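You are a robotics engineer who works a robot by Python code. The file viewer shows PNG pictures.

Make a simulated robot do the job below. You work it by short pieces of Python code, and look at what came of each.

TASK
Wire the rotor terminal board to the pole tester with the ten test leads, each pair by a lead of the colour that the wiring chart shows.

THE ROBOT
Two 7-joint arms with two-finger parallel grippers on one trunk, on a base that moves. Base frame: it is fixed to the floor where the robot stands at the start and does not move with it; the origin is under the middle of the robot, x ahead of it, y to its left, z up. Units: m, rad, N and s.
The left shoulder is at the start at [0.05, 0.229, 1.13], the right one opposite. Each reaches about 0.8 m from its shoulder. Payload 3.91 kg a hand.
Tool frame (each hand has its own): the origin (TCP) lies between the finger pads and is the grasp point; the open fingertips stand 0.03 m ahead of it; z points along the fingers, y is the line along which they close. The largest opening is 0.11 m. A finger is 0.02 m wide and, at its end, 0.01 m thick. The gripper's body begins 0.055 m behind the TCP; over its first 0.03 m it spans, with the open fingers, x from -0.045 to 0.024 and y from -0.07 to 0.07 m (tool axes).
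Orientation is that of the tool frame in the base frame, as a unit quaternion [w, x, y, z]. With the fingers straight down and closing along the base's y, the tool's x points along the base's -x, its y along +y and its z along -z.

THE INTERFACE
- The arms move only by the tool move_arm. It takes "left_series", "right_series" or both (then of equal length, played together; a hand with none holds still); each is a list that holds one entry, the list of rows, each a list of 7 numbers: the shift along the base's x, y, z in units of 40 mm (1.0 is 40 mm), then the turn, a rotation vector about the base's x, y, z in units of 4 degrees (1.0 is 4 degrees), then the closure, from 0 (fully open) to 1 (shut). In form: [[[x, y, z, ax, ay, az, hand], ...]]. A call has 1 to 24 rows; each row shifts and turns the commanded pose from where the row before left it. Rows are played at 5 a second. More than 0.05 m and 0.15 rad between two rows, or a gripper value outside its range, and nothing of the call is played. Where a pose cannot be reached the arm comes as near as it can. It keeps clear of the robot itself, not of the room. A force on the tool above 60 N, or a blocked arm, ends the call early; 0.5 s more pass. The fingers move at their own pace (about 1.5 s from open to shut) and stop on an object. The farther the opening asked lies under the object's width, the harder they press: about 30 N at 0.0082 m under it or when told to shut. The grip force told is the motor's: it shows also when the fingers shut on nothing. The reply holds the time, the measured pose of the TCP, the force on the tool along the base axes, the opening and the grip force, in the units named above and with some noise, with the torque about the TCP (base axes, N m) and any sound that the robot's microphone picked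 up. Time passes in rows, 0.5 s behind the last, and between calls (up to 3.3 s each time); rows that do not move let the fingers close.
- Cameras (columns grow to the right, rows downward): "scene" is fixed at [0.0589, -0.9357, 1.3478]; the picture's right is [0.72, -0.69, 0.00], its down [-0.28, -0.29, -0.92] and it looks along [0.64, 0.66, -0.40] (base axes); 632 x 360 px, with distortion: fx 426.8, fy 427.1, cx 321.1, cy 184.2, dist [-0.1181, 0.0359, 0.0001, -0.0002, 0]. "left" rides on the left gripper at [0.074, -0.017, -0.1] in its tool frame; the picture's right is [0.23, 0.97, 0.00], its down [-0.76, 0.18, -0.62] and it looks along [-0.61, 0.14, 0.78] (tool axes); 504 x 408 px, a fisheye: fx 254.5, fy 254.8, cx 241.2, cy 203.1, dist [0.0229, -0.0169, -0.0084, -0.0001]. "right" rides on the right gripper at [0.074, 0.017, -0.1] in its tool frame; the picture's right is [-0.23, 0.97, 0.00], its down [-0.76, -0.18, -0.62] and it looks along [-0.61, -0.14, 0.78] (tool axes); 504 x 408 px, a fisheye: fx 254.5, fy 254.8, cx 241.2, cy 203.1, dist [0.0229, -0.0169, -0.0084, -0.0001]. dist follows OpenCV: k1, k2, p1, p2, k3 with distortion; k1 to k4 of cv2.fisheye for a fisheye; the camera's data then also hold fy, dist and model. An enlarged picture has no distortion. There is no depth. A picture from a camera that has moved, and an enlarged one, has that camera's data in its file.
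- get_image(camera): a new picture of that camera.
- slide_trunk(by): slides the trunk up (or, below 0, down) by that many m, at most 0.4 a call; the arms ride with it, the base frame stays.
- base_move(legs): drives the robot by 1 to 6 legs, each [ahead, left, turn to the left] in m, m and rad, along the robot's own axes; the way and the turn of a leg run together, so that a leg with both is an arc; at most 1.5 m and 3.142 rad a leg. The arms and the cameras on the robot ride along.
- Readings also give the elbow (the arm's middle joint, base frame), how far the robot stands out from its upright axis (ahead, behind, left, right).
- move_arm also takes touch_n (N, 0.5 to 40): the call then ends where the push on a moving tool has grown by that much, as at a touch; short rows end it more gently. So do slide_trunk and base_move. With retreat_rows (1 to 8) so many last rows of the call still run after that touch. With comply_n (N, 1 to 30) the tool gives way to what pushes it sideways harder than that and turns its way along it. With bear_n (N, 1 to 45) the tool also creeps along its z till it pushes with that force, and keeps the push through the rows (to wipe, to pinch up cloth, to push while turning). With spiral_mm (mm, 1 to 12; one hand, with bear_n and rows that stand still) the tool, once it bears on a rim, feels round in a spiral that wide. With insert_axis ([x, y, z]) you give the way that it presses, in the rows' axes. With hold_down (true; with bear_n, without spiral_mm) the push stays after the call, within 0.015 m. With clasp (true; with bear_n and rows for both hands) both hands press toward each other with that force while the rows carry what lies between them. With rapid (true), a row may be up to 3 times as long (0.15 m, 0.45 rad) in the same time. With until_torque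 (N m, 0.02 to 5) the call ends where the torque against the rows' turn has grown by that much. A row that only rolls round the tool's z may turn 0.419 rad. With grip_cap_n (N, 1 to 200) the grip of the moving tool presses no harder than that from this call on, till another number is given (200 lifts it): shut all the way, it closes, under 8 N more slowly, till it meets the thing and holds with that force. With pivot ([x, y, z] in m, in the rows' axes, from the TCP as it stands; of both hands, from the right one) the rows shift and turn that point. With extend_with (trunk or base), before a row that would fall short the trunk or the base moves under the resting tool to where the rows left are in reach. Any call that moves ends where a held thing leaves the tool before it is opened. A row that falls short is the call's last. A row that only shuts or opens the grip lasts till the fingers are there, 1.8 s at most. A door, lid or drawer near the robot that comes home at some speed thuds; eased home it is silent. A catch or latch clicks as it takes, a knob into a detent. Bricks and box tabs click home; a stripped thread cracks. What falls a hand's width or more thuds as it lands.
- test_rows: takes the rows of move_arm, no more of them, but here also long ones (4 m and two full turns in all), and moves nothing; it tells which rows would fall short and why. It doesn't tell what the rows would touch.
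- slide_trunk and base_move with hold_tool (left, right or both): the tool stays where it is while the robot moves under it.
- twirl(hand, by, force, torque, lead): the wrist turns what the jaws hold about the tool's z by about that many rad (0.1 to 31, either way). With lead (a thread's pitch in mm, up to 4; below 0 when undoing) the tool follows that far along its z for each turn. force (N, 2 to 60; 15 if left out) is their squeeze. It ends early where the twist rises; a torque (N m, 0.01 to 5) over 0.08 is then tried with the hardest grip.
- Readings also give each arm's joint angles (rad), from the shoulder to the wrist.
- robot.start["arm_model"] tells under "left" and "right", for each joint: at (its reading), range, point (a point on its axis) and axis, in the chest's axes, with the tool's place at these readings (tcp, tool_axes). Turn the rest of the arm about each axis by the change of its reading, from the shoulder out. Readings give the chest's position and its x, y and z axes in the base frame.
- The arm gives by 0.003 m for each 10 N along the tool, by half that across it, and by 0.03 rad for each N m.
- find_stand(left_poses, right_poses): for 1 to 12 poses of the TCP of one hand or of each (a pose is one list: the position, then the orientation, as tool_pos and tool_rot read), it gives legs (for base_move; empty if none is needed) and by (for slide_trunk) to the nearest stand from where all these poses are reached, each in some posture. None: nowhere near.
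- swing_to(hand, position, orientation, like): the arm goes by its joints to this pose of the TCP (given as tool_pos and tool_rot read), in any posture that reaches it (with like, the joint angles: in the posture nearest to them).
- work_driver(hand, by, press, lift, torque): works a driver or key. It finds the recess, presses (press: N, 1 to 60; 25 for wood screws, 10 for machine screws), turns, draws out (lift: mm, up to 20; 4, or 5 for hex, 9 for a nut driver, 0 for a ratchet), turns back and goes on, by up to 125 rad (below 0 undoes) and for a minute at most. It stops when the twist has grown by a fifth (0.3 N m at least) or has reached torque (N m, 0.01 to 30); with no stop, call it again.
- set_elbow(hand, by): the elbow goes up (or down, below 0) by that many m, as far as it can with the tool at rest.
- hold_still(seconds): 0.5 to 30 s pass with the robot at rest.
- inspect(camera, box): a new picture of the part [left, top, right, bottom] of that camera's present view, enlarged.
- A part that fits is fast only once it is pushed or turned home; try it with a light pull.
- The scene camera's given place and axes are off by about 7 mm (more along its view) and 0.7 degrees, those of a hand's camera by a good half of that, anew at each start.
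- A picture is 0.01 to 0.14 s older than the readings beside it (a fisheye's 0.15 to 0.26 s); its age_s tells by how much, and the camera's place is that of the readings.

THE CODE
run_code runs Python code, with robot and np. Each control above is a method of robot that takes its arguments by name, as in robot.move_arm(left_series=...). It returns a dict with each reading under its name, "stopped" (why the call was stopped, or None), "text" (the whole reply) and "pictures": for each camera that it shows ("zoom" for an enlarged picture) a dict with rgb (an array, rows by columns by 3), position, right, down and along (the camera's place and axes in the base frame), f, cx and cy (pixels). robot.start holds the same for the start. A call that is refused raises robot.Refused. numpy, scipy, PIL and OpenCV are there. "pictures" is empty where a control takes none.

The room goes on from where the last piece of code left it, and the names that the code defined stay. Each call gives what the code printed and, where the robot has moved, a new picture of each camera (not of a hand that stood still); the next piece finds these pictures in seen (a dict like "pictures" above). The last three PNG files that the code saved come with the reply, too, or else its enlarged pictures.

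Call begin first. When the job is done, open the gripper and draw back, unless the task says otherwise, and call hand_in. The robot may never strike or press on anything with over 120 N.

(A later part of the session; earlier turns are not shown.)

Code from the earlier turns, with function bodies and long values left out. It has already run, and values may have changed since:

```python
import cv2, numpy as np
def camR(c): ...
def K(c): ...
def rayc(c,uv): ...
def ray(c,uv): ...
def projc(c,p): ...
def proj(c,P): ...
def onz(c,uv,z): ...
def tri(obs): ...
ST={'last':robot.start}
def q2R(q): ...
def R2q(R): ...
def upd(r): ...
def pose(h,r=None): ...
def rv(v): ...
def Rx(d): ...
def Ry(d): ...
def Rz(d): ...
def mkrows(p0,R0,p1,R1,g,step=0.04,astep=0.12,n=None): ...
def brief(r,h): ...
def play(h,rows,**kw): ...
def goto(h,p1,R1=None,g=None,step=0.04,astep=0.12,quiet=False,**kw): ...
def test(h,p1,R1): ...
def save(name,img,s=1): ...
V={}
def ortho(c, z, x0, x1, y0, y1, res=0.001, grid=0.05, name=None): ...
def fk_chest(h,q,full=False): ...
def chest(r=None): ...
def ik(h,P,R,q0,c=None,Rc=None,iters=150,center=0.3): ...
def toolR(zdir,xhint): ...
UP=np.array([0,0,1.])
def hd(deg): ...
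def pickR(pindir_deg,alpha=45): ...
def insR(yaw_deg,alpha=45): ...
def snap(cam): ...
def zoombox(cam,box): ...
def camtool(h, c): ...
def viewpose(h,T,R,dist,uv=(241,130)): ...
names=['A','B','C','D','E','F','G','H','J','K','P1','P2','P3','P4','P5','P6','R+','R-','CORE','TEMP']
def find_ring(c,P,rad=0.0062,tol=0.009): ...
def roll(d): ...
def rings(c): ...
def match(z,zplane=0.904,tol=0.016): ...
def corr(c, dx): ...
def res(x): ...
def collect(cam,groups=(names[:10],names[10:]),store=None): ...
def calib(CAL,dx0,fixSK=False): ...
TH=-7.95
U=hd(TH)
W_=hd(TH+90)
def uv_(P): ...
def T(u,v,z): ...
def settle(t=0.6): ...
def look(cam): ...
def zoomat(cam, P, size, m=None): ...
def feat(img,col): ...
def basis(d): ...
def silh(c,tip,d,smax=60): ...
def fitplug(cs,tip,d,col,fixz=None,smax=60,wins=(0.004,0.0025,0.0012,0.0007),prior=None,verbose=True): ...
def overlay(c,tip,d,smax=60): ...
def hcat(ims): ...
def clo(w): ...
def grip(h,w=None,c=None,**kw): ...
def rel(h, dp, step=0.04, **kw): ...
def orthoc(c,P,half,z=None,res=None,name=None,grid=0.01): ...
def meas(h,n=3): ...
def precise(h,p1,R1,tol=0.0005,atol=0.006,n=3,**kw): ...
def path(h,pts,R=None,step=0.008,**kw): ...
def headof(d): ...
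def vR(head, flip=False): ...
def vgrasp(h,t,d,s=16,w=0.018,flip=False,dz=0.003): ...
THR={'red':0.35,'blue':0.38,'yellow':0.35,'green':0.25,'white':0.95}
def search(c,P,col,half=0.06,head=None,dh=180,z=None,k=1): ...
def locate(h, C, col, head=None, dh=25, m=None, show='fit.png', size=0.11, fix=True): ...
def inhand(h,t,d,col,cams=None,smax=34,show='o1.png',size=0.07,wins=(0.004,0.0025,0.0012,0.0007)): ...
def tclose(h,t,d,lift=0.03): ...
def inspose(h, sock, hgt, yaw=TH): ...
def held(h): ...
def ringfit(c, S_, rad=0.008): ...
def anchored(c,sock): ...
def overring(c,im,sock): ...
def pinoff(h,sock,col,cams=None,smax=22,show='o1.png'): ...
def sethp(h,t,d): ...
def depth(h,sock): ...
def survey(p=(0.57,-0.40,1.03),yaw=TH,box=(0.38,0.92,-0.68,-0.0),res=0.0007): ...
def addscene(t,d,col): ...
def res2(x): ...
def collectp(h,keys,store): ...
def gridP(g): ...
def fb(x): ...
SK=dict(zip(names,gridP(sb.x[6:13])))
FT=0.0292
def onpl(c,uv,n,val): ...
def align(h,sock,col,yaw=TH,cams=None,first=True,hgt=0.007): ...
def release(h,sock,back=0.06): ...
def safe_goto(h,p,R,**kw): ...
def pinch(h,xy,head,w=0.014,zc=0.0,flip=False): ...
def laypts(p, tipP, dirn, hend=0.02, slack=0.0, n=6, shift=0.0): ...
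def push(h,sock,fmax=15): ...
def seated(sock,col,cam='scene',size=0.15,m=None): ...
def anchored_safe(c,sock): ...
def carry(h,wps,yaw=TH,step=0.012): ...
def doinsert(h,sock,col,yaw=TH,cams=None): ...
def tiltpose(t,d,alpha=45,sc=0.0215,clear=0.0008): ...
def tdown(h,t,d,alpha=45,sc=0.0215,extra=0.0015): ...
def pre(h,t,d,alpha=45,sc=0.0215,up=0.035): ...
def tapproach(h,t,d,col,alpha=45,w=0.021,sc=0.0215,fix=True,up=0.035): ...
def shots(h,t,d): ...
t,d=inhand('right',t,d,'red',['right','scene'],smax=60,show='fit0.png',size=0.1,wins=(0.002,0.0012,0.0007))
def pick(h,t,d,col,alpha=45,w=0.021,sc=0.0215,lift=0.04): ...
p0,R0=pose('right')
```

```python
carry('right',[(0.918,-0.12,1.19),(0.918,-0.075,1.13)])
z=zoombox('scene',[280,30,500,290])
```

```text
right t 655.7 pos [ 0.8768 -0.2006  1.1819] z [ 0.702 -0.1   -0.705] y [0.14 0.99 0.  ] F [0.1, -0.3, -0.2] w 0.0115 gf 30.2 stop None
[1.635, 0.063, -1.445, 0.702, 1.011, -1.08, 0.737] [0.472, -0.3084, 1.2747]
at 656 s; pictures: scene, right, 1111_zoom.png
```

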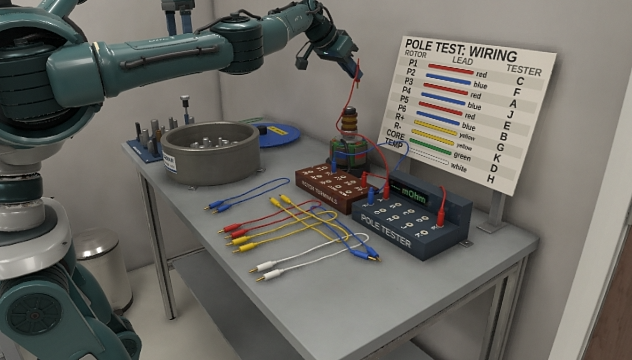

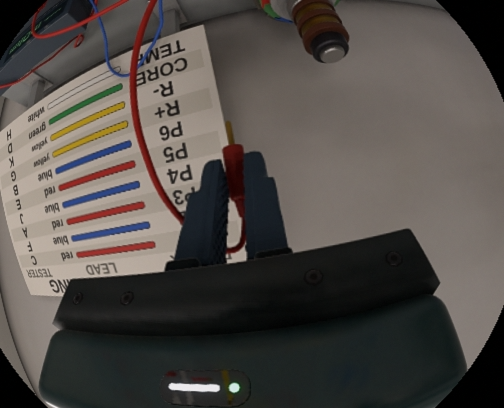

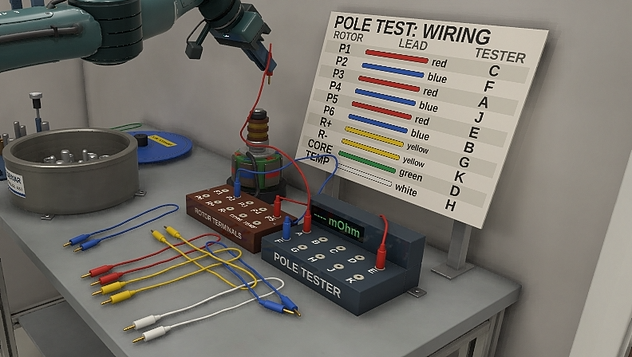

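```python
carry('right',[(0.88,-0.09,1.04),(0.86,-0.0895,0.97),(0.864,-0.0895,0.93)],step=0.01)
z=zoombox('scene',[280,110,460,250])
```

```text
right t 662.4 pos [ 0.8202 -0.2045  0.9835] z [ 0.703 -0.1   -0.704] y [0.14 0.99 0.  ] F [-0.6, -0.5, 0.3] w 0.0115 gf 30.0 stop None
[1.326, 0.248, -1.609, 1.075, 0.679, -0.929, 1.166] [0.4516, -0.3626, 1.1786]
at 662 s; pictures: scene, right, 1120_zoom.png
```

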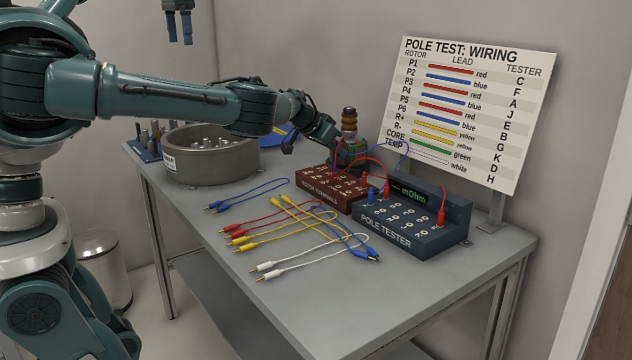

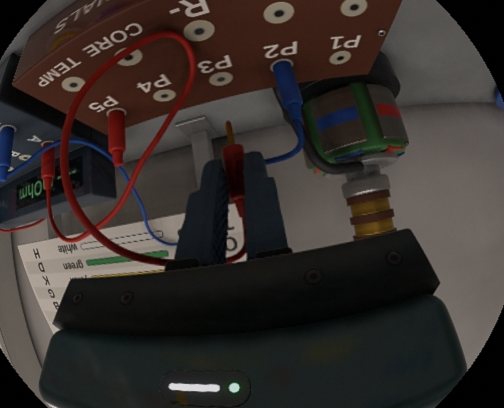

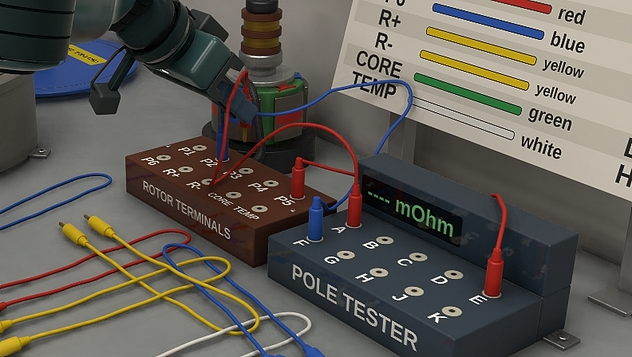

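```python
doinsert('right','P3','red')
```

```text
fit tip [ 0.8422 -0.2081  0.9295] d [-0.0081  0.0066 -0.9999] head 140.7 n [76, 78] med err mm 0.29
in hand (array([ 0.0226, -0.0005,  0.0538]), array([0.7166, 0.    , 0.6974])) change mm [ 0.5 -0.5  1.4]
pin-sock mm [ 0.81 -0.2   7.68] lean [1.7 0.2] anch [[-0.1, -0.3, -0.1], [-0.1, 0.0, -0.1]]
pin-sock mm [ 0.81 -0.39  7.77] lean [1.8 0.1] anch [[-0.1, -0.4, -0.0], [-0.1, 0.0, -0.1]]
pin-sock mm [0.12 0.41 7.74] lean [ 1.1 -0. ] anch [[0.1, 0.3, 0.1], [-0.1, 0.2, 0.1]]
push -3.7/0 -1.1/-1 0.8/2 3.0/2 6.3/4 9.3/3 10.4/5 11.9/8 14.0/9 17.4/9 17.4/13 17.3/15 17.3/16 F [0.2, -1.4, 15.5]
pull 17.3/15 17.4/9 17.4/8 17.4/5 17.4/3 17.4/2 17.4/3 17.4/1 17.3/1 17.3/1 17.4/-2 F [4.5, -0.1, -1.6]
P3 red depth mm 18.1 lean [-0.5 -0.9]
at 701 s; pictures: scene, right, al.png, o1.png, z.png
```

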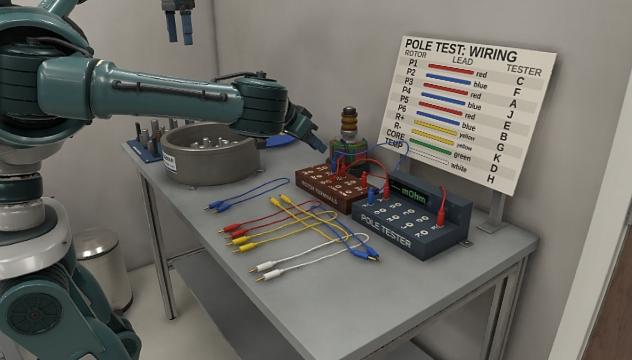

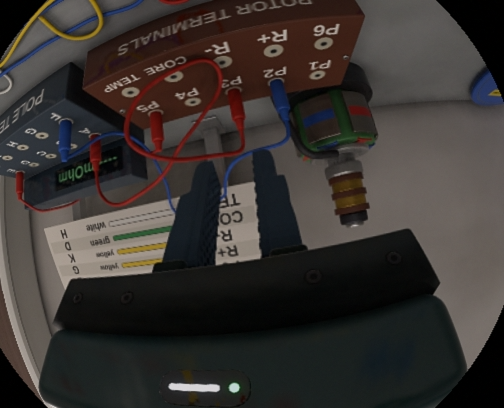

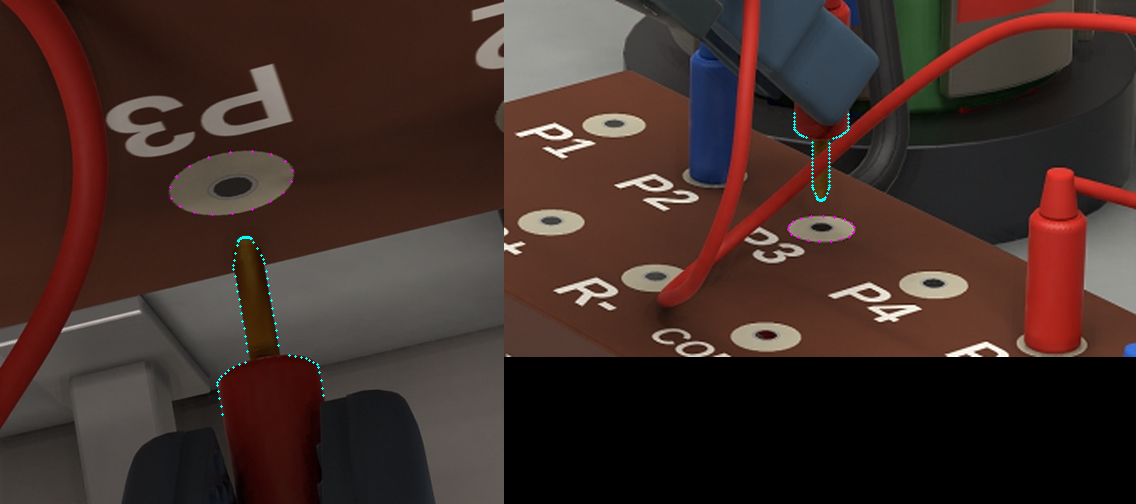

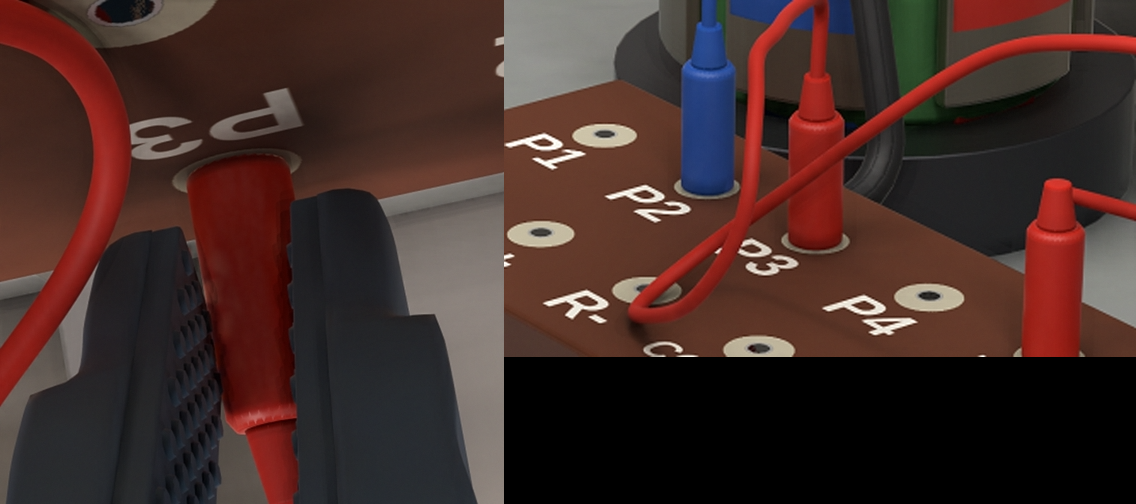

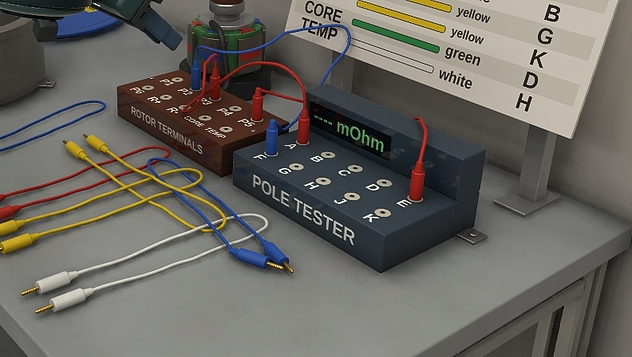

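```python
def orthouv(c,z,u0,u1,v0,v1,res=0.0005,grid=0.02,name=None):
    us=np.arange(u1,u0,-res); vs=np.arange(v1,v0,-res); A,B=np.meshgrid(us,vs,indexing='ij')
    P=A.ravel()[:,None]*U+B.ravel()[:,None]*W_+z*UP; uv=proj(c,P).astype(np.float32)
    img=cv2.remap(np.ascontiguousarray(c['rgb']),uv[:,0].reshape(A.shape),uv[:,1].reshape(A.shape),cv2.INTER_CUBIC)
    for u in np.arange(np.ceil(u0/grid)*grid,u1,grid):
        i=int(round((u1-u)/res)); cv2.putText(img,'%.2f'%u,(2,i+4),0,0.35,(255,255,0),1)
        for v in np.arange(np.ceil(v0/grid)*grid,v1,grid): cv2.circle(img,(int(round((v1-v)/res)),i),1,(0,255,255),-1)
    for v in np.arange(np.ceil(v0/grid)*grid,v1,grid*(2 if grid/res<38 else 1)): cv2.putText(img,'%.2f'%v,(int(round((v1-v)/res))-16,12),0,0.35,(255,255,0),1)
    if name: save(name,img)
    return img
m=look('right'); V['c1']=zoomat('right',T(0.85,-0.15,0.93),0.22,m); V['cs']=zoomat('scene',T(0.86,-0.16,0.935),0.30)
p0,R0=pose('right')
safe_goto('right',[0.74,-0.25,1.08],R0,g=clo(0.11),quiet=True)
safe_goto('right',[0.76,-0.25,1.09],R0@roll(-90),quiet=True)
r=safe_goto('right',T(0.84,-0.14,1.09),pickR(TH,45)); settle(); print(r['right_joint angles'])
m=look('right'); V['c2']=zoomat('right',T(0.86,-0.15,0.92),0.26,m)
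orthouv(V['c2'],0.90,0.76,0.99,-0.30,0.03,res=0.0004,name='o1.png');
```

```text
right t 708.8 pos [ 0.8133 -0.2554  1.091 ] z [ 0.699 -0.095 -0.708] y [-0.137 -0.991 -0.003] F [1.3, 0.3, -0.9] w 0.1098 gf 0.1 stop None
[1.85, 0.342, -2.143, 1.267, 1.199, -0.766, -1.909]
at 709 s; pictures: scene, right, o1.png
```

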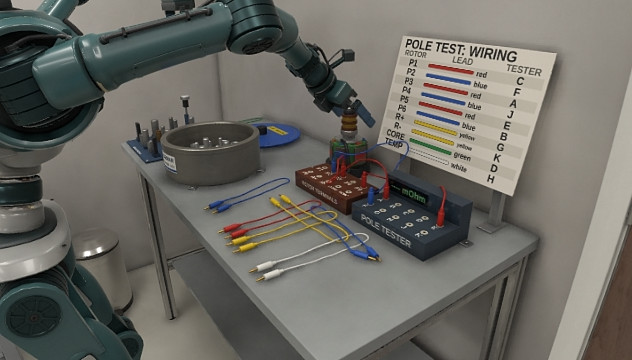

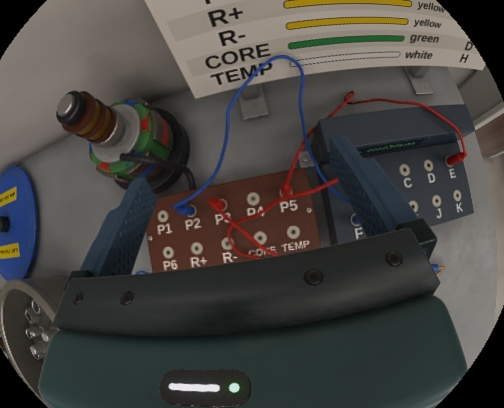

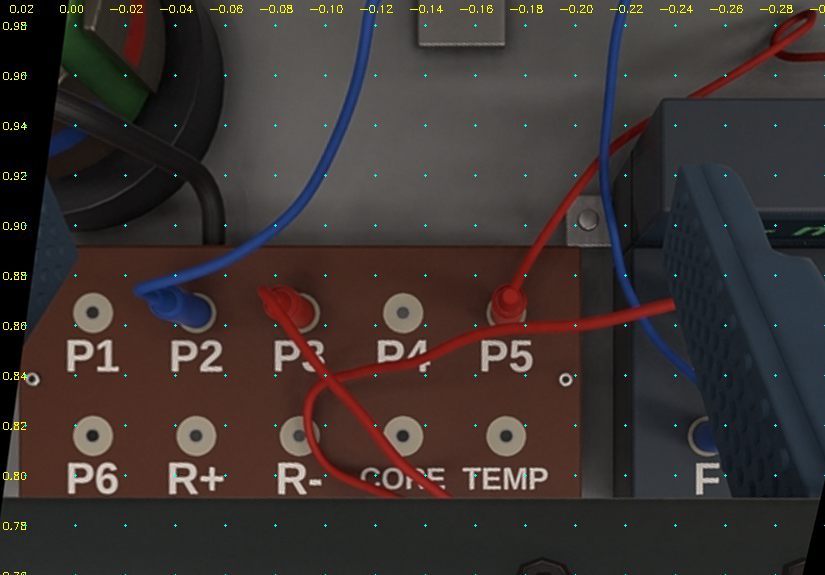

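```python
import matplotlib; matplotlib.use('Agg')
```

```text
Traceback (most recent call last):
  File "code94", line 2, in <module>
    import matplotlib; matplotlib.use('Agg')
    ^^^^^^^^^^^^^^^^^
ModuleNotFoundError: No module named 'matplotlib'
at 709 s; pictures: none, as the robot has not moved
```

```python
def carve(cs,col,box,res=0.0012,need=None,dil=1,name='o1.png'):
    u,v,z=np.meshgrid(np.arange(box[0],box[1],res),np.arange(box[2],box[3],res),np.arange(box[4],box[5],res),indexing='ij')
    Q=np.c_[u.ravel(),v.ravel(),z.ravel()]; P=Q[:,:1]*U+Q[:,1:2]*W_+Q[:,2:]*UP
    for c in cs:
        F=feat(c['rgb'],col); M=(F>(0.45 if col=='red' else THR[col])).astype(np.uint8); M=cv2.dilate(M,np.ones((2*dil+1,2*dil+1),np.uint8))
        uv=np.round(proj(c,P)).astype(int); H,W=M.shape; ins=(uv[:,0]>=0)&(uv[:,0]<W)&(uv[:,1]>=0)&(uv[:,1]<H)
        k=~ins; k[ins]=M[uv[ins,1],uv[ins,0]]>0; k&=ins
        P=P[k];Q=Q[k]
    s=0.0004; H=int((box[1]-box[0])/s); W=int((box[3]-box[2])/s); im=np.full((H,W,3),40,np.uint8)
    for k in names:
        a=uv_(SK[k])[0]; c_=(int((box[3]-a[1])/s),int((box[1]-a[0])/s)); cv2.circle(im,c_,20,(120,120,120),1); cv2.putText(im,k,(c_[0]-15,c_[1]+35),0,0.4,(200,200,200),1)
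    cm=cv2.applyColorMap(np.arange(256,dtype=np.uint8)[:,None],cv2.COLORMAP_TURBO)[:,0,::-1]
    for q in Q[np.argsort(Q[:,2])]:
        cv2.circle(im,(int((box[3]-q[1])/s),int((box[1]-q[0])/s)),2,cm[int(255*(q[2]-box[4])/(box[5]-box[4]))].tolist(),-1)
    for i,zz in enumerate(np.linspace(box[4],box[5],6)): cv2.putText(im,'%.3f'%zz,(5,15+15*i),0,0.45,cm[i*51].tolist(),1)
    for uu in np.arange(np.ceil(box[0]/.02)*.02,box[1],.02): cv2.putText(im,'%.2f'%uu,(W-35,int((box[1]-uu)/s)+4),0,0.35,(255,255,0),1)
    for vv in np.arange(np.ceil(box[2]/.02)*.02,box[3],.02): cv2.putText(im,'%.2f'%vv,(int((box[3]-vv)/s)-16,H-4),0,0.35,(255,255,0),1)
    save(name,im); return Q
Q=carve([V['cs'],V['c1'],V['c2']],'red',(0.77,0.92,-0.27,-0.04,0.895,0.995),dil=2)
for v0 in np.arange(-0.10,-0.22,-0.015):
    k=(abs(Q[:,1]-v0)<0.002)&(Q[:,0]>0.835)&(Q[:,0]<0.865)&(Q[:,2]>0.9); print(round(v0,3),Q[k].mean(0) if k.any() else None)
```

```text
-0.1 [ 0.8478 -0.0996  0.9399]
-0.115 [ 0.8392 -0.1152  0.9317]
-0.13 [ 0.8404 -0.1294  0.9401]
-0.145 [ 0.8441 -0.1451  0.9515]
-0.16 [ 0.8491 -0.1596  0.9642]
-0.175 [ 0.8597 -0.1752  0.9253]
-0.19 [ 0.8539 -0.1896  0.9499]
-0.205 [ 0.8533 -0.2052  0.9829]
at 709 s; pictures: o1.png
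```

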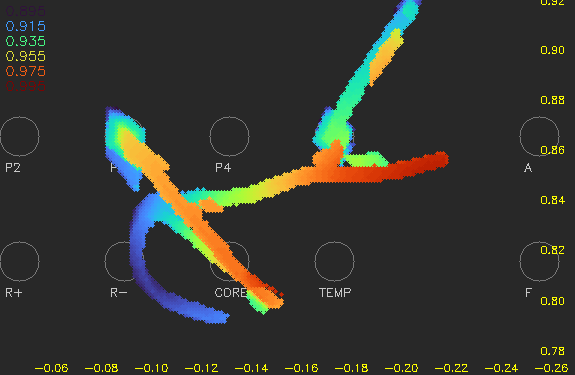

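```python
def tipgo(h,uvz,R,depth=0.007,**kw):
    # put the point 'depth' behind the fingertips at this place
    p=T(*uvz)-R@np.array([0,0,FT-depth]); return safe_goto(h,p,R,**kw)
Rk=pickR(TH,40)
tipgo('right',(0.755,-0.146,0.99),Rk,g=clo(0.036),quiet=True); settle()
c3=zoomat('right',T(0.81,-0.14,0.94),0.14); cs_=zoomat('scene',T(0.82,-0.14,0.935),0.22)
Q=carve([cs_,V['c1'],c3],'red',(0.77,0.85,-0.19,-0.08,0.895,0.995),dil=2,res=0.001,name='o2.png')
for z0 in np.arange(0.91,0.985,0.01):
    k=(abs(Q[:,2]-z0)<0.002)&(Q[:,0]<0.82)&(Q[:,1]<-0.12); print(round(z0,3),Q[k].mean(0) if k.any() else None,Q[k].std(0) if k.any() else None)
save('o1.png',hcat([c3['rgb'],cs_['rgb']]))
```

```text
0.91 [ 0.7926 -0.1282  0.91  ] [0.0014 0.0037 0.0008]
0.92 [ 0.7881 -0.1423  0.92  ] [0.0013 0.0039 0.0008]
0.93 [ 0.8034 -0.1508  0.93  ] [0.0143 0.0028 0.0008]
0.94 [ 0.8034 -0.1519  0.94  ] [0.0128 0.0048 0.0008]
0.95 [ 0.7994 -0.1551  0.9499] [0.0114 0.007  0.0008]
0.96 [ 0.7971 -0.1531  0.9601] [0.0067 0.0069 0.0008]
0.97 [ 0.8102 -0.1375  0.9699] [0.0056 0.0055 0.0008]
0.98 None None
at 711 s; pictures: scene, right, o2.png, o1.png
```

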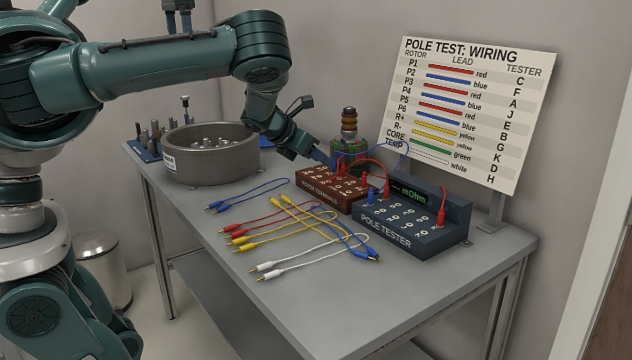

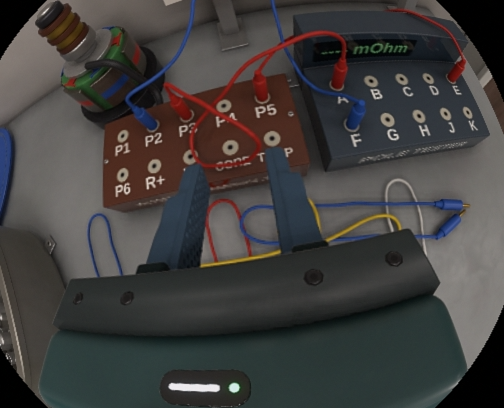

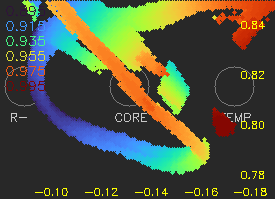

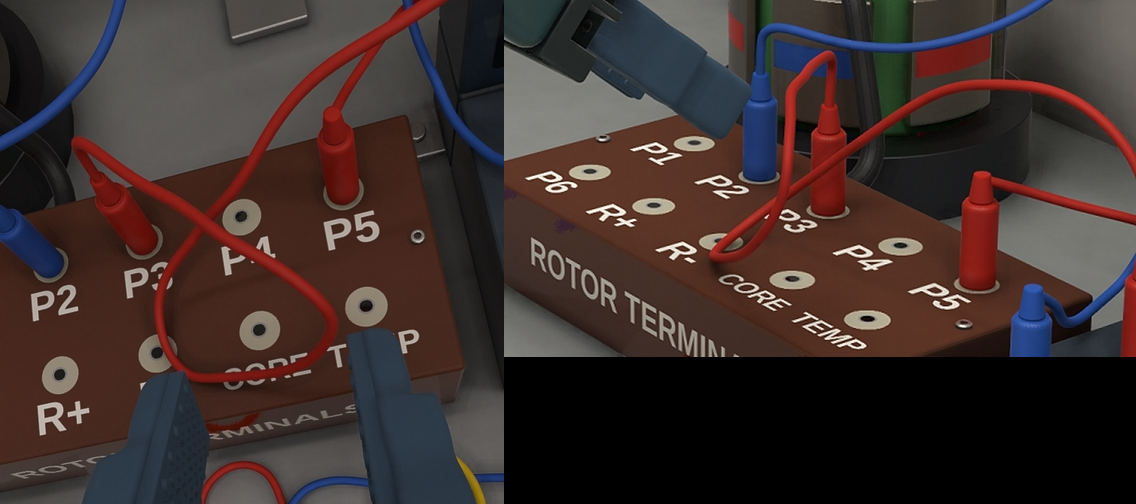

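```python
tipgo('right',(0.755,-0.157,0.965),Rk,g=clo(0.028),quiet=True,step=0.01)
tipgo('right',(0.792,-0.157,0.943),Rk,quiet=True,step=0.006); settle()
r=grip('right',c=1.0); r=settle(); print(r['right_gripper_width'])
if r['right_gripper_width']>0.001:
    for w in [(0.805,-0.15,0.995),(0.86,-0.145,1.02),(0.92,-0.15,1.005)]:
        r=tipgo('right',w,Rk,step=0.008,quiet=True); print(r['right_force'])
    settle()
z=zoombox('scene',[280,100,460,240])
```

```text
0.0022
[-0.4, 0.4, -0.3]
[0.5, -0.3, -0.5]
[-0.6, 1.4, -1.8]
at 723 s; pictures: scene, right, 1241_zoom.png
```

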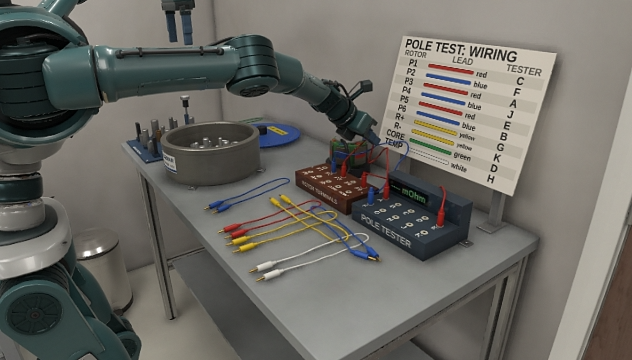

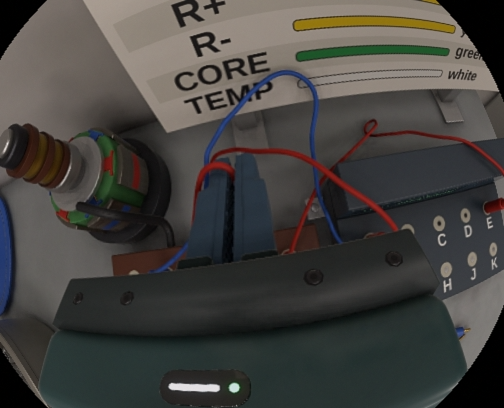

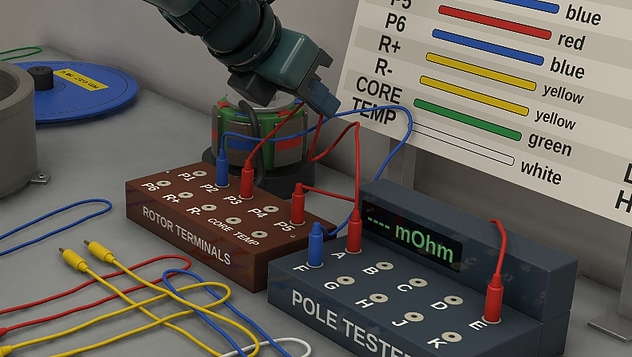

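```python
r=tipgo('right',(0.93,-0.15,0.948),Rk,step=0.006,touch_n=4); settle()
r=grip('right',w=0.02); settle(1.0)
p,R=pose('right'); rel('right',-0.04*R[:,2]+[0,0,0.02],step=0.008); rel('right',[-0.04,0,0.06],step=0.02); settle(1.5)
z=zoombox('scene',[280,100,460,240]); seated('P3','red'); seated('A','red');
save('z.png',z['rgb'])
```

```text
right t 725.4 pos [ 0.8845 -0.2741  0.9629] z [ 0.757 -0.108 -0.644] y [-0.138 -0.99   0.004] F [-0.9, -0.6, 0.3] w 0.0024 gf 29.9 stop None
P3 red depth mm 17.5 lean [-0. -0.]
A red depth mm 17.8 lean [-0.   0.3]
at 737 s; pictures: scene, right, z.png
```

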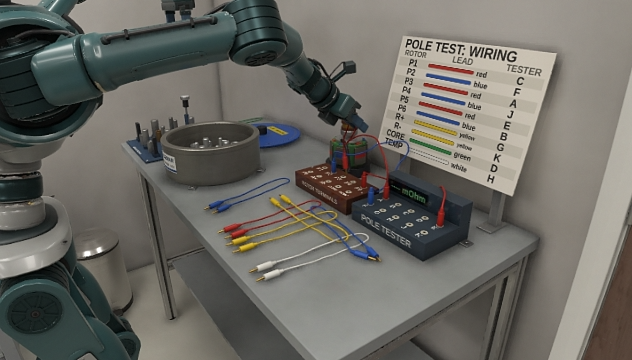

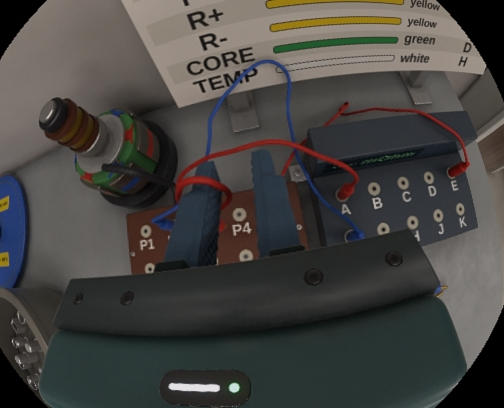

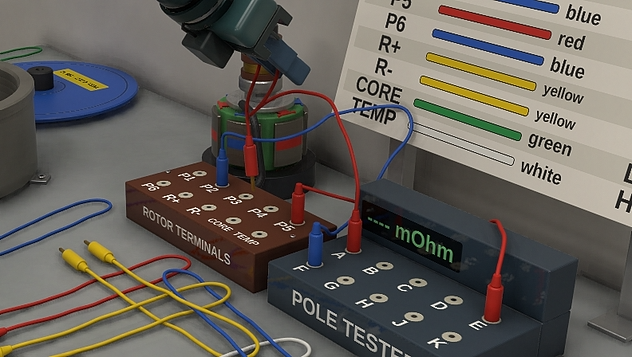

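```python
p,R=pose('right'); print(uv_(p),ST['last']['right_force'])
z1=zoomat('right',p+R@np.array([0,-0.015,0.01]),0.12); z2=zoomat('scene',T(0.86,-0.13,0.975),0.36)
save('o1.png',hcat([z1['rgb'],z2['rgb']]))
```

```text
[[ 0.8436 -0.1561  1.0674]] [0.0, 0.3, -1.2]
at 737 s; pictures: o1.png
```

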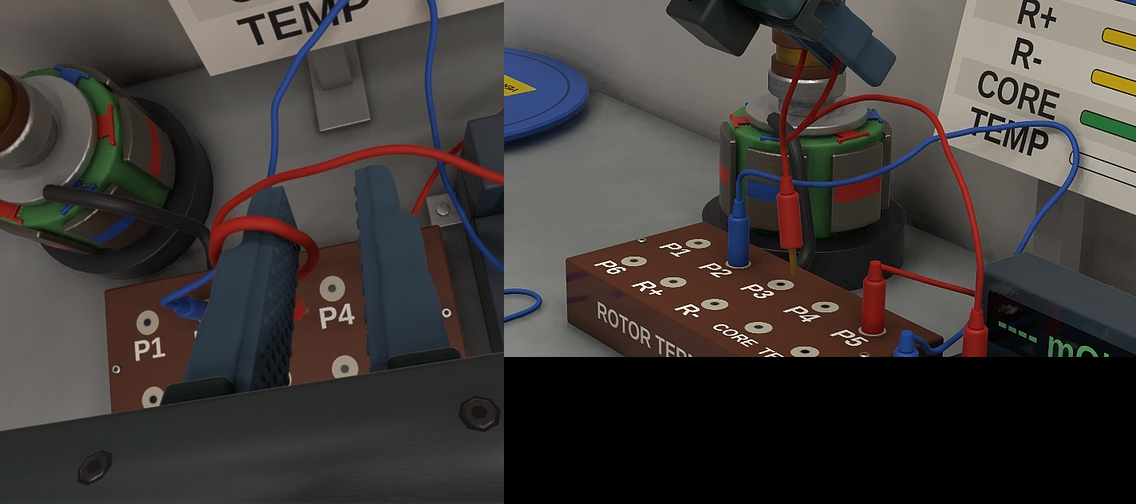

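```python
r=grip('right',c=1.0); r=settle(); print(r['right_gripper_width'])
r=rel('right',[0,0,0.05],step=0.008,touch_n=3); print(r['stopped'],r['right_force'])
r=tipgo('right',(0.72,-0.24,1.09),pickR(TH,50),step=0.008,quiet=True); print(r['right_force'])
r=tipgo('right',(0.645,-0.365,1.02),pickR(TH,60),step=0.008,quiet=True); r=settle(1.5); print(r['right_force'],r['right_joint angles'])
z=zoombox('scene',[260,100,480,320])
```

```text
0.0026
None [0.2, 0.1, -0.3]
[-0.5, 0.6, 0.0]
[-0.8, 0.1, -0.8] [1.958, 1.29, -2.176, 2.002, 1.164, -0.935, -2.281]
at 752 s; pictures: scene, right, 1269_zoom.png
```

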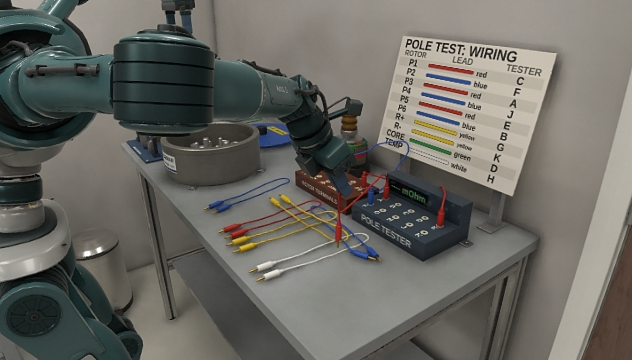

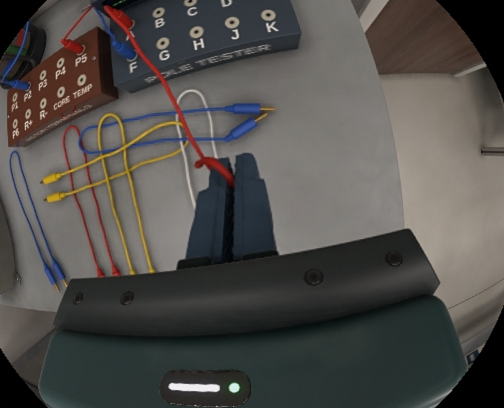

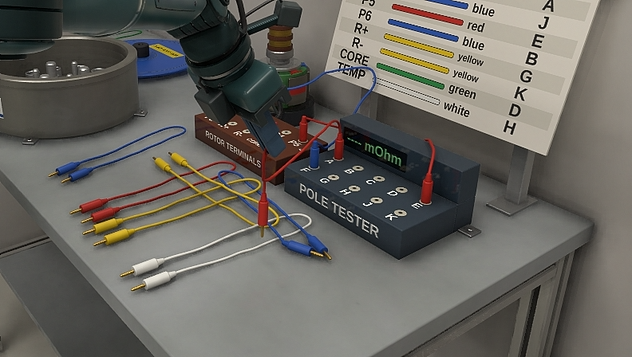

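```python
r=tipgo('right',(0.645,-0.415,0.99),pickR(TH,70),step=0.008,quiet=True); print(r['right_force'])
r=tipgo('right',(0.640,-0.385,0.945),pickR(TH,80),step=0.008,quiet=True); print(r['right_force'])
r=tipgo('right',(0.635,-0.34,0.885),vR(TH),step=0.008,quiet=True); r=settle(); print(r['right_force'],r['right_joint angles'])
r=grip('right',w=0.02); settle(1.0)
r=rel('right',[0,0,0.03],step=0.005); settle(1.0)
z=zoombox('scene',[260,160,440,320])
```

```text
[0.0, 0.3, -1.2]
[-0.2, 0.2, -0.9]
[0.1, 1.1, 0.3] [1.604, 0.894, -2.119, 1.513, 1.627, -1.054, -2.541]
at 763 s; pictures: scene, right, 1282_zoom.png
```

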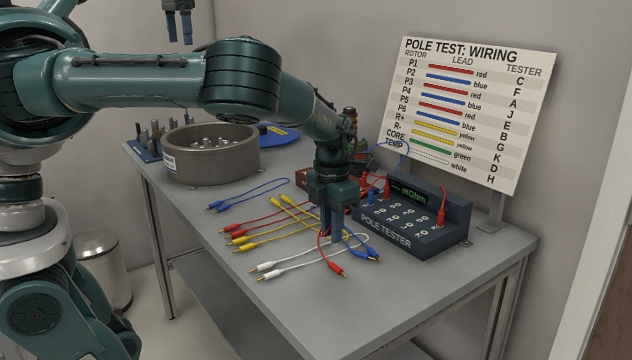

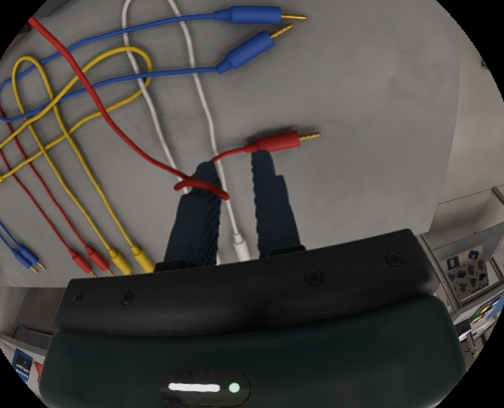

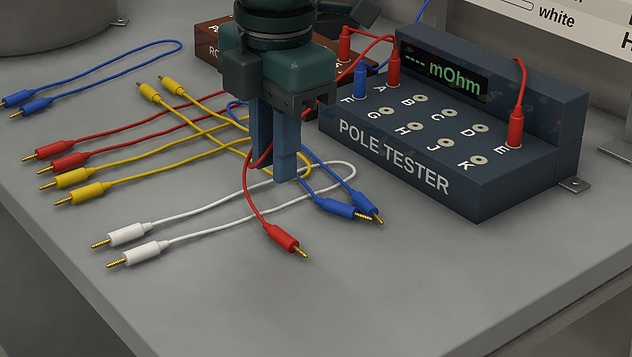

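```python
p,R=pose('right'); c=p+R@np.array([0,-0.015,0.015])
z1=zoomat('right',c,0.08); z2=zoomat('scene',c,0.16)
save('o1.png',hcat([z1['rgb'],z2['rgb']]))
```

```text
at 763 s; pictures: o1.png
```

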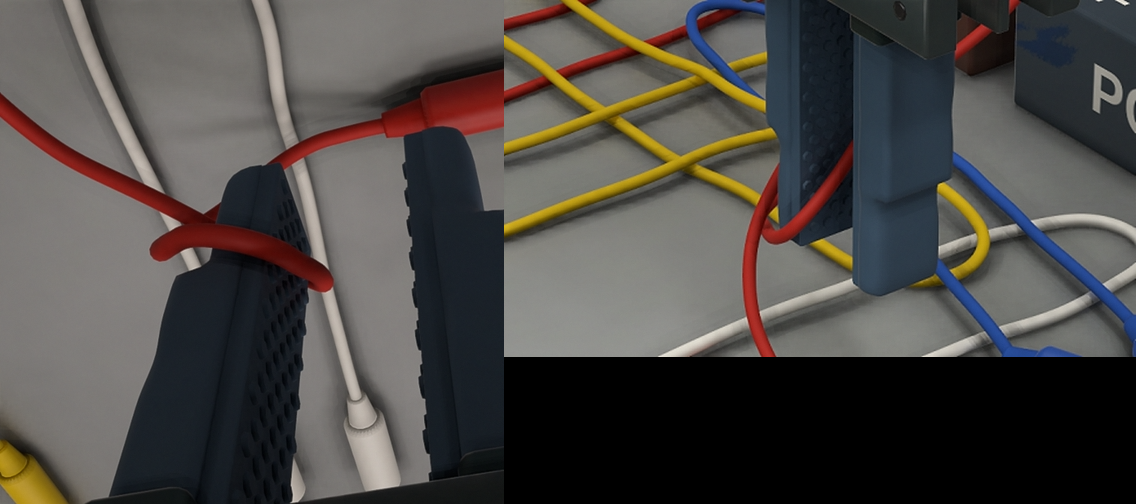

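```python
Rb=rv(W_*np.radians(30))@vR(TH); print(Rb[:,2])
r=tipgo('right',(0.655,-0.34,0.925),Rb,step=0.005,astep=0.05,g=clo(0.04)); settle(1.0)
z=zoombox('scene',[260,160,440,320])
```

```text
[-0.4952  0.0692 -0.866 ]
right t 765.8 pos [ 0.6125 -0.4285  0.9437] z [-0.493  0.071 -0.867] y [-0.132 -0.991 -0.006] F [-0.6, 0.0, 0.0] w 0.0404 gf 0.1 stop None
at 767 s; pictures: scene, right, 1291_zoom.png
```

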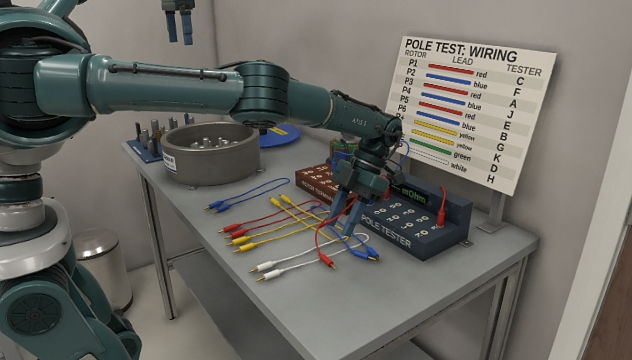

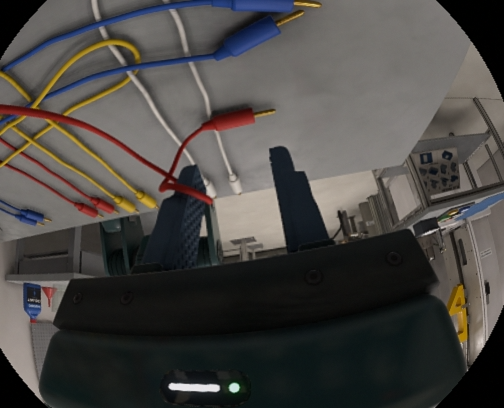

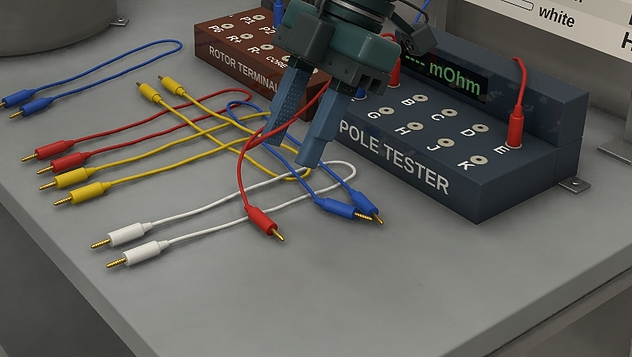

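```python
p,R=pose('right'); c=p+R@np.array([0,-0.025,0.015])
z1=zoomat('right',c,0.08); z2=zoomat('scene',c,0.14)
save('o1.png',hcat([z1['rgb'],z2['rgb']]),1.4)
```

```text
at 767 s; pictures: o1.png
```

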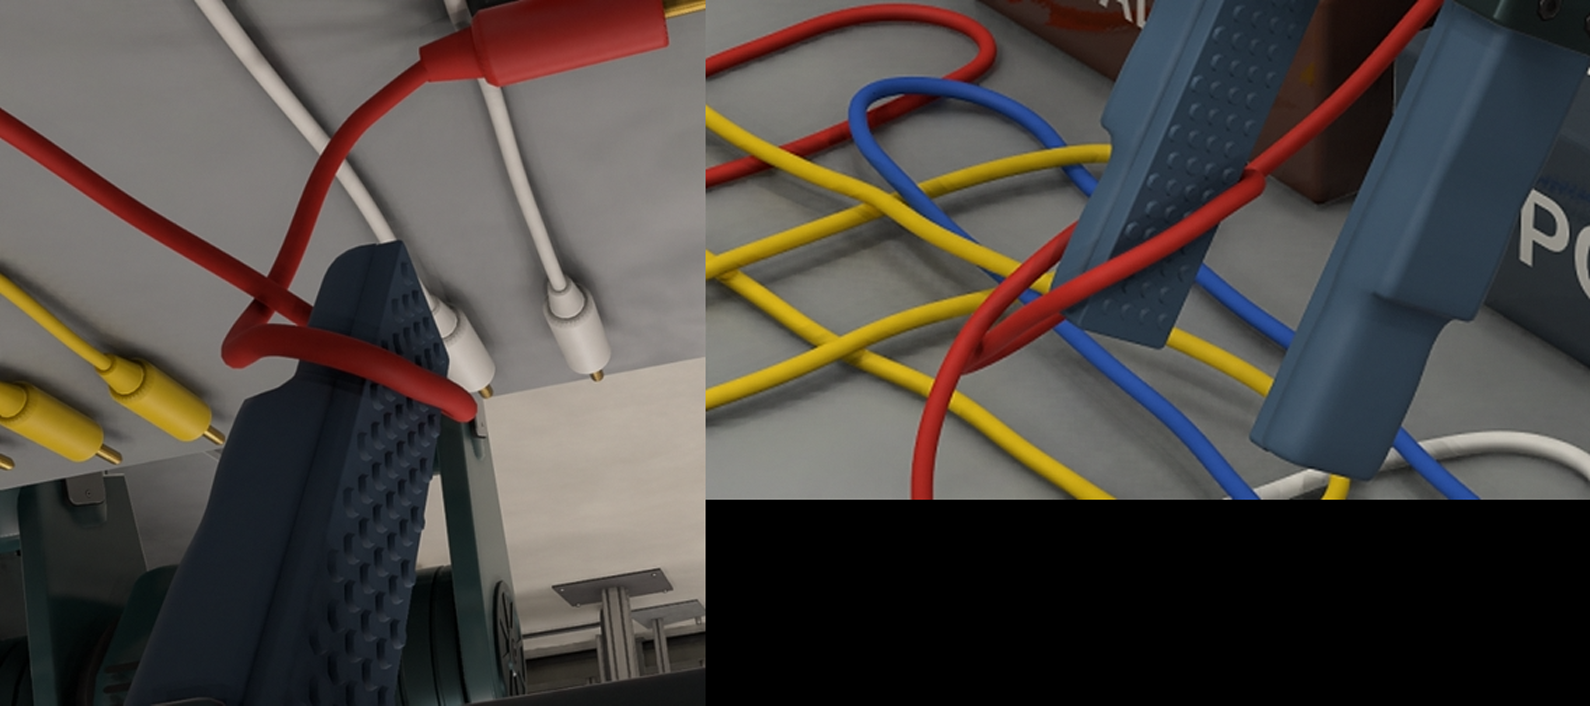

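```python
r=rel('right',-0.035*U+[0,0,0.02],step=0.005,touch_n=2.5); settle(1.0); brief(r,'right')
p,R=pose('right'); c=p+R@np.array([0,-0.025,0.015])
z1=zoomat('right',c,0.10); z2=zoomat('scene',c,0.2)
save('o1.png',hcat([z1['rgb'],z2['rgb']]))
```

```text
right t 769.2 pos [ 0.5791 -0.4224  0.9623] z [-0.495  0.067 -0.866] y [-0.131 -0.991 -0.002] F [0.0, 0.1, -0.4] w 0.0404 gf 0.0 stop None
at 770 s; pictures: scene, right, o1.png
```

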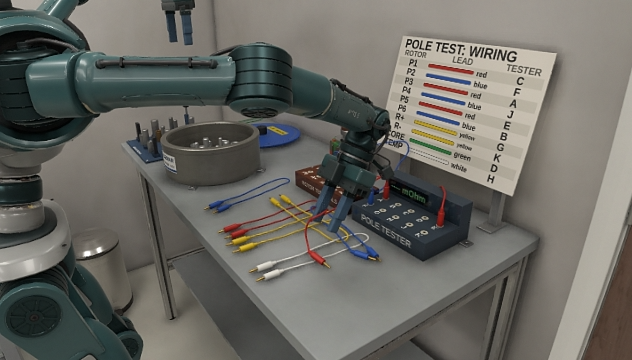

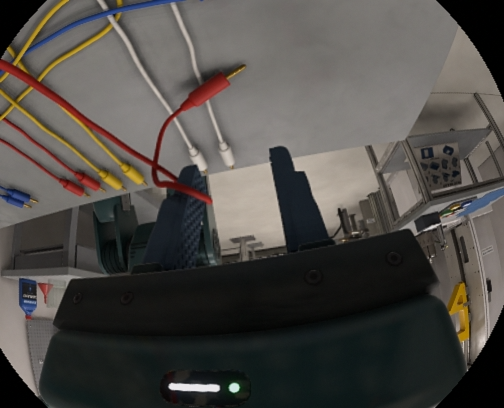

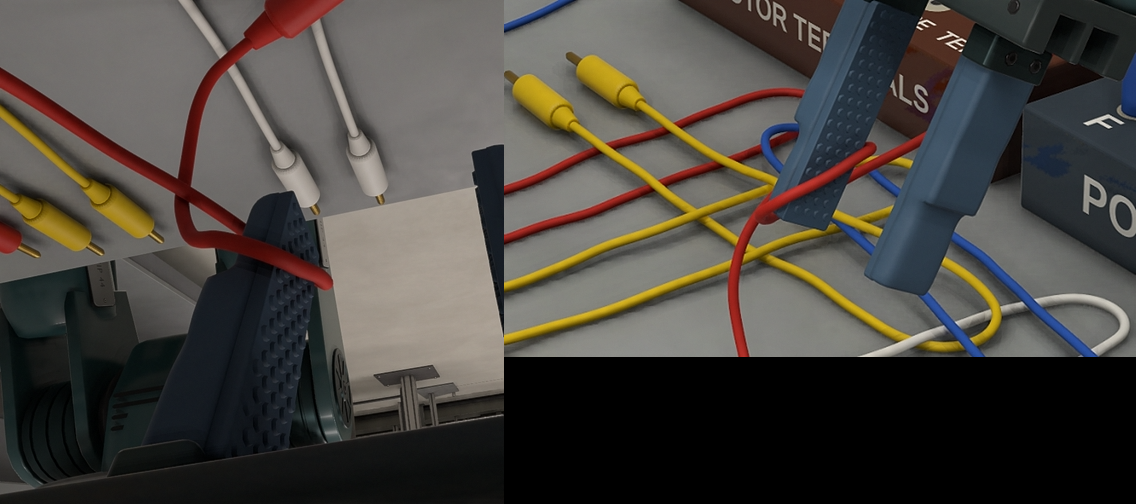

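```python
fl=np.array([0,-0.025,FT])   # the finger that carries the ring, in the tool frame
C=T(0.65,-0.33,0.925)
for a in (TH,TH-60,TH-120,TH-180):
    R=vR(a); r=safe_goto('right',C-R@fl,R,step=0.008,astep=0.08,quiet=True); print(r['right_force'],r['right_joint angles'][-1])
settle(1.5)
p,R=pose('right'); c=p+R@np.array([0,-0.025,0.015])
z1=zoomat('right',c,0.10); z2=zoomat('scene',c,0.25)
save('o1.png',hcat([z1['rgb'],z2['rgb']]))
```

```text
[-0.3, 0.1, -0.2] -2.621
[0.1, 0.6, 0.5] -1.484
[0.3, 1.1, -0.7] -0.363
[-0.2, -0.6, 0.4] 0.648
at 783 s; pictures: scene, right, o1.png
```

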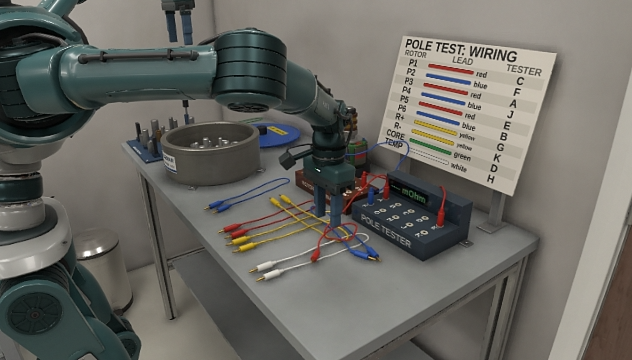

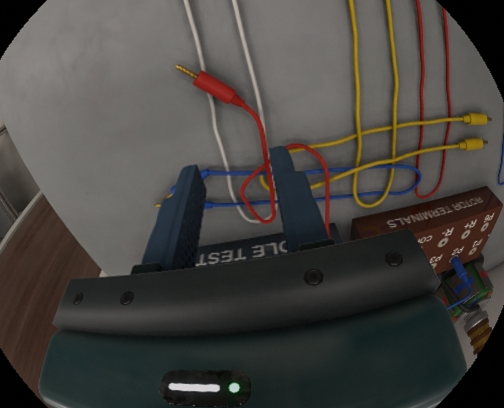

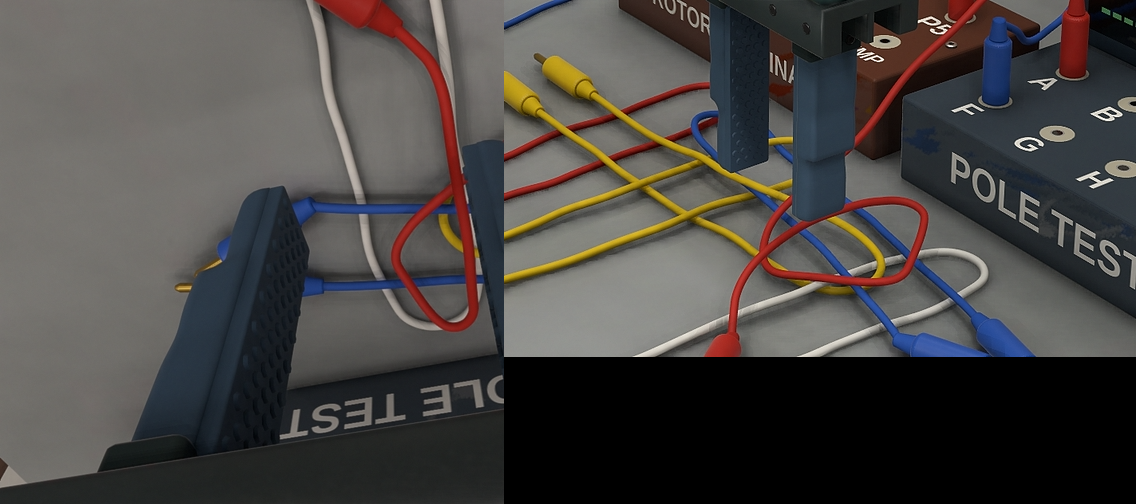

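```python
def seated(sock,col,cam='scene',size=0.15,m=None):
    z=zoomat(cam,SK[sock]+[0,0,0.02],size,m); S_=SK[sock]
    pr=lambda t,d: np.r_[(t[:2]-S_[:2])/0.0003,d[:2]/0.02]
    print(sock,col,end=' ')
    t,d=fitplug([z],S_-[0,0,0.0175],-UP,col,wins=(0.003,0.0015,0.0007),prior=pr,verbose=True)
    print('   depth mm %.1f'%((S_[2]-t[2])*1000)); return overlay(z,t,d)
rel('right',[0,0,0.04],step=0.01)
r=safe_goto('right',[0.58,-0.40,0.985],vR(-150),g=clo(0.06)); settle()
a=seated('A','red')
t,d=locate('right',[0.575,-0.405],'red',-125,dh=45)
d=d*np.cos(0.1)-UP*np.sin(0.1); t[2]=0.8545
t,d=inhand('right',t,d,'red',['right','scene'],smax=60,show='fit.png',size=0.12,wins=(0.002,0.0012,0.0007))
save('z.png',a)
```

```text
right t 786.1 pos [ 0.5804 -0.3995  0.9852] z [-0.003  0.003 -1.   ] y [-0.499  0.867  0.004] F [0.2, 0.0, 0.2] w 0.0597 gf 0.1 stop None
A red fit tip [ 0.8217 -0.3731  0.8777] d [ 0.0024  0.0057 -1.    ] head 67.0 n [100] med err mm 0.07
   depth mm 17.8
score 1.24 fit tip [ 0.5367 -0.4136  0.8566] d [-0.8308 -0.5565  0.0007] head -146.2 n [150] med err mm 0.17
fit tip [ 0.5361 -0.4138  0.8638] d [-0.8203 -0.542   0.1823] head -146.5 n [145, 114] med err mm 0.10
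at 787 s; pictures: scene, right, fit.png, z.png
```

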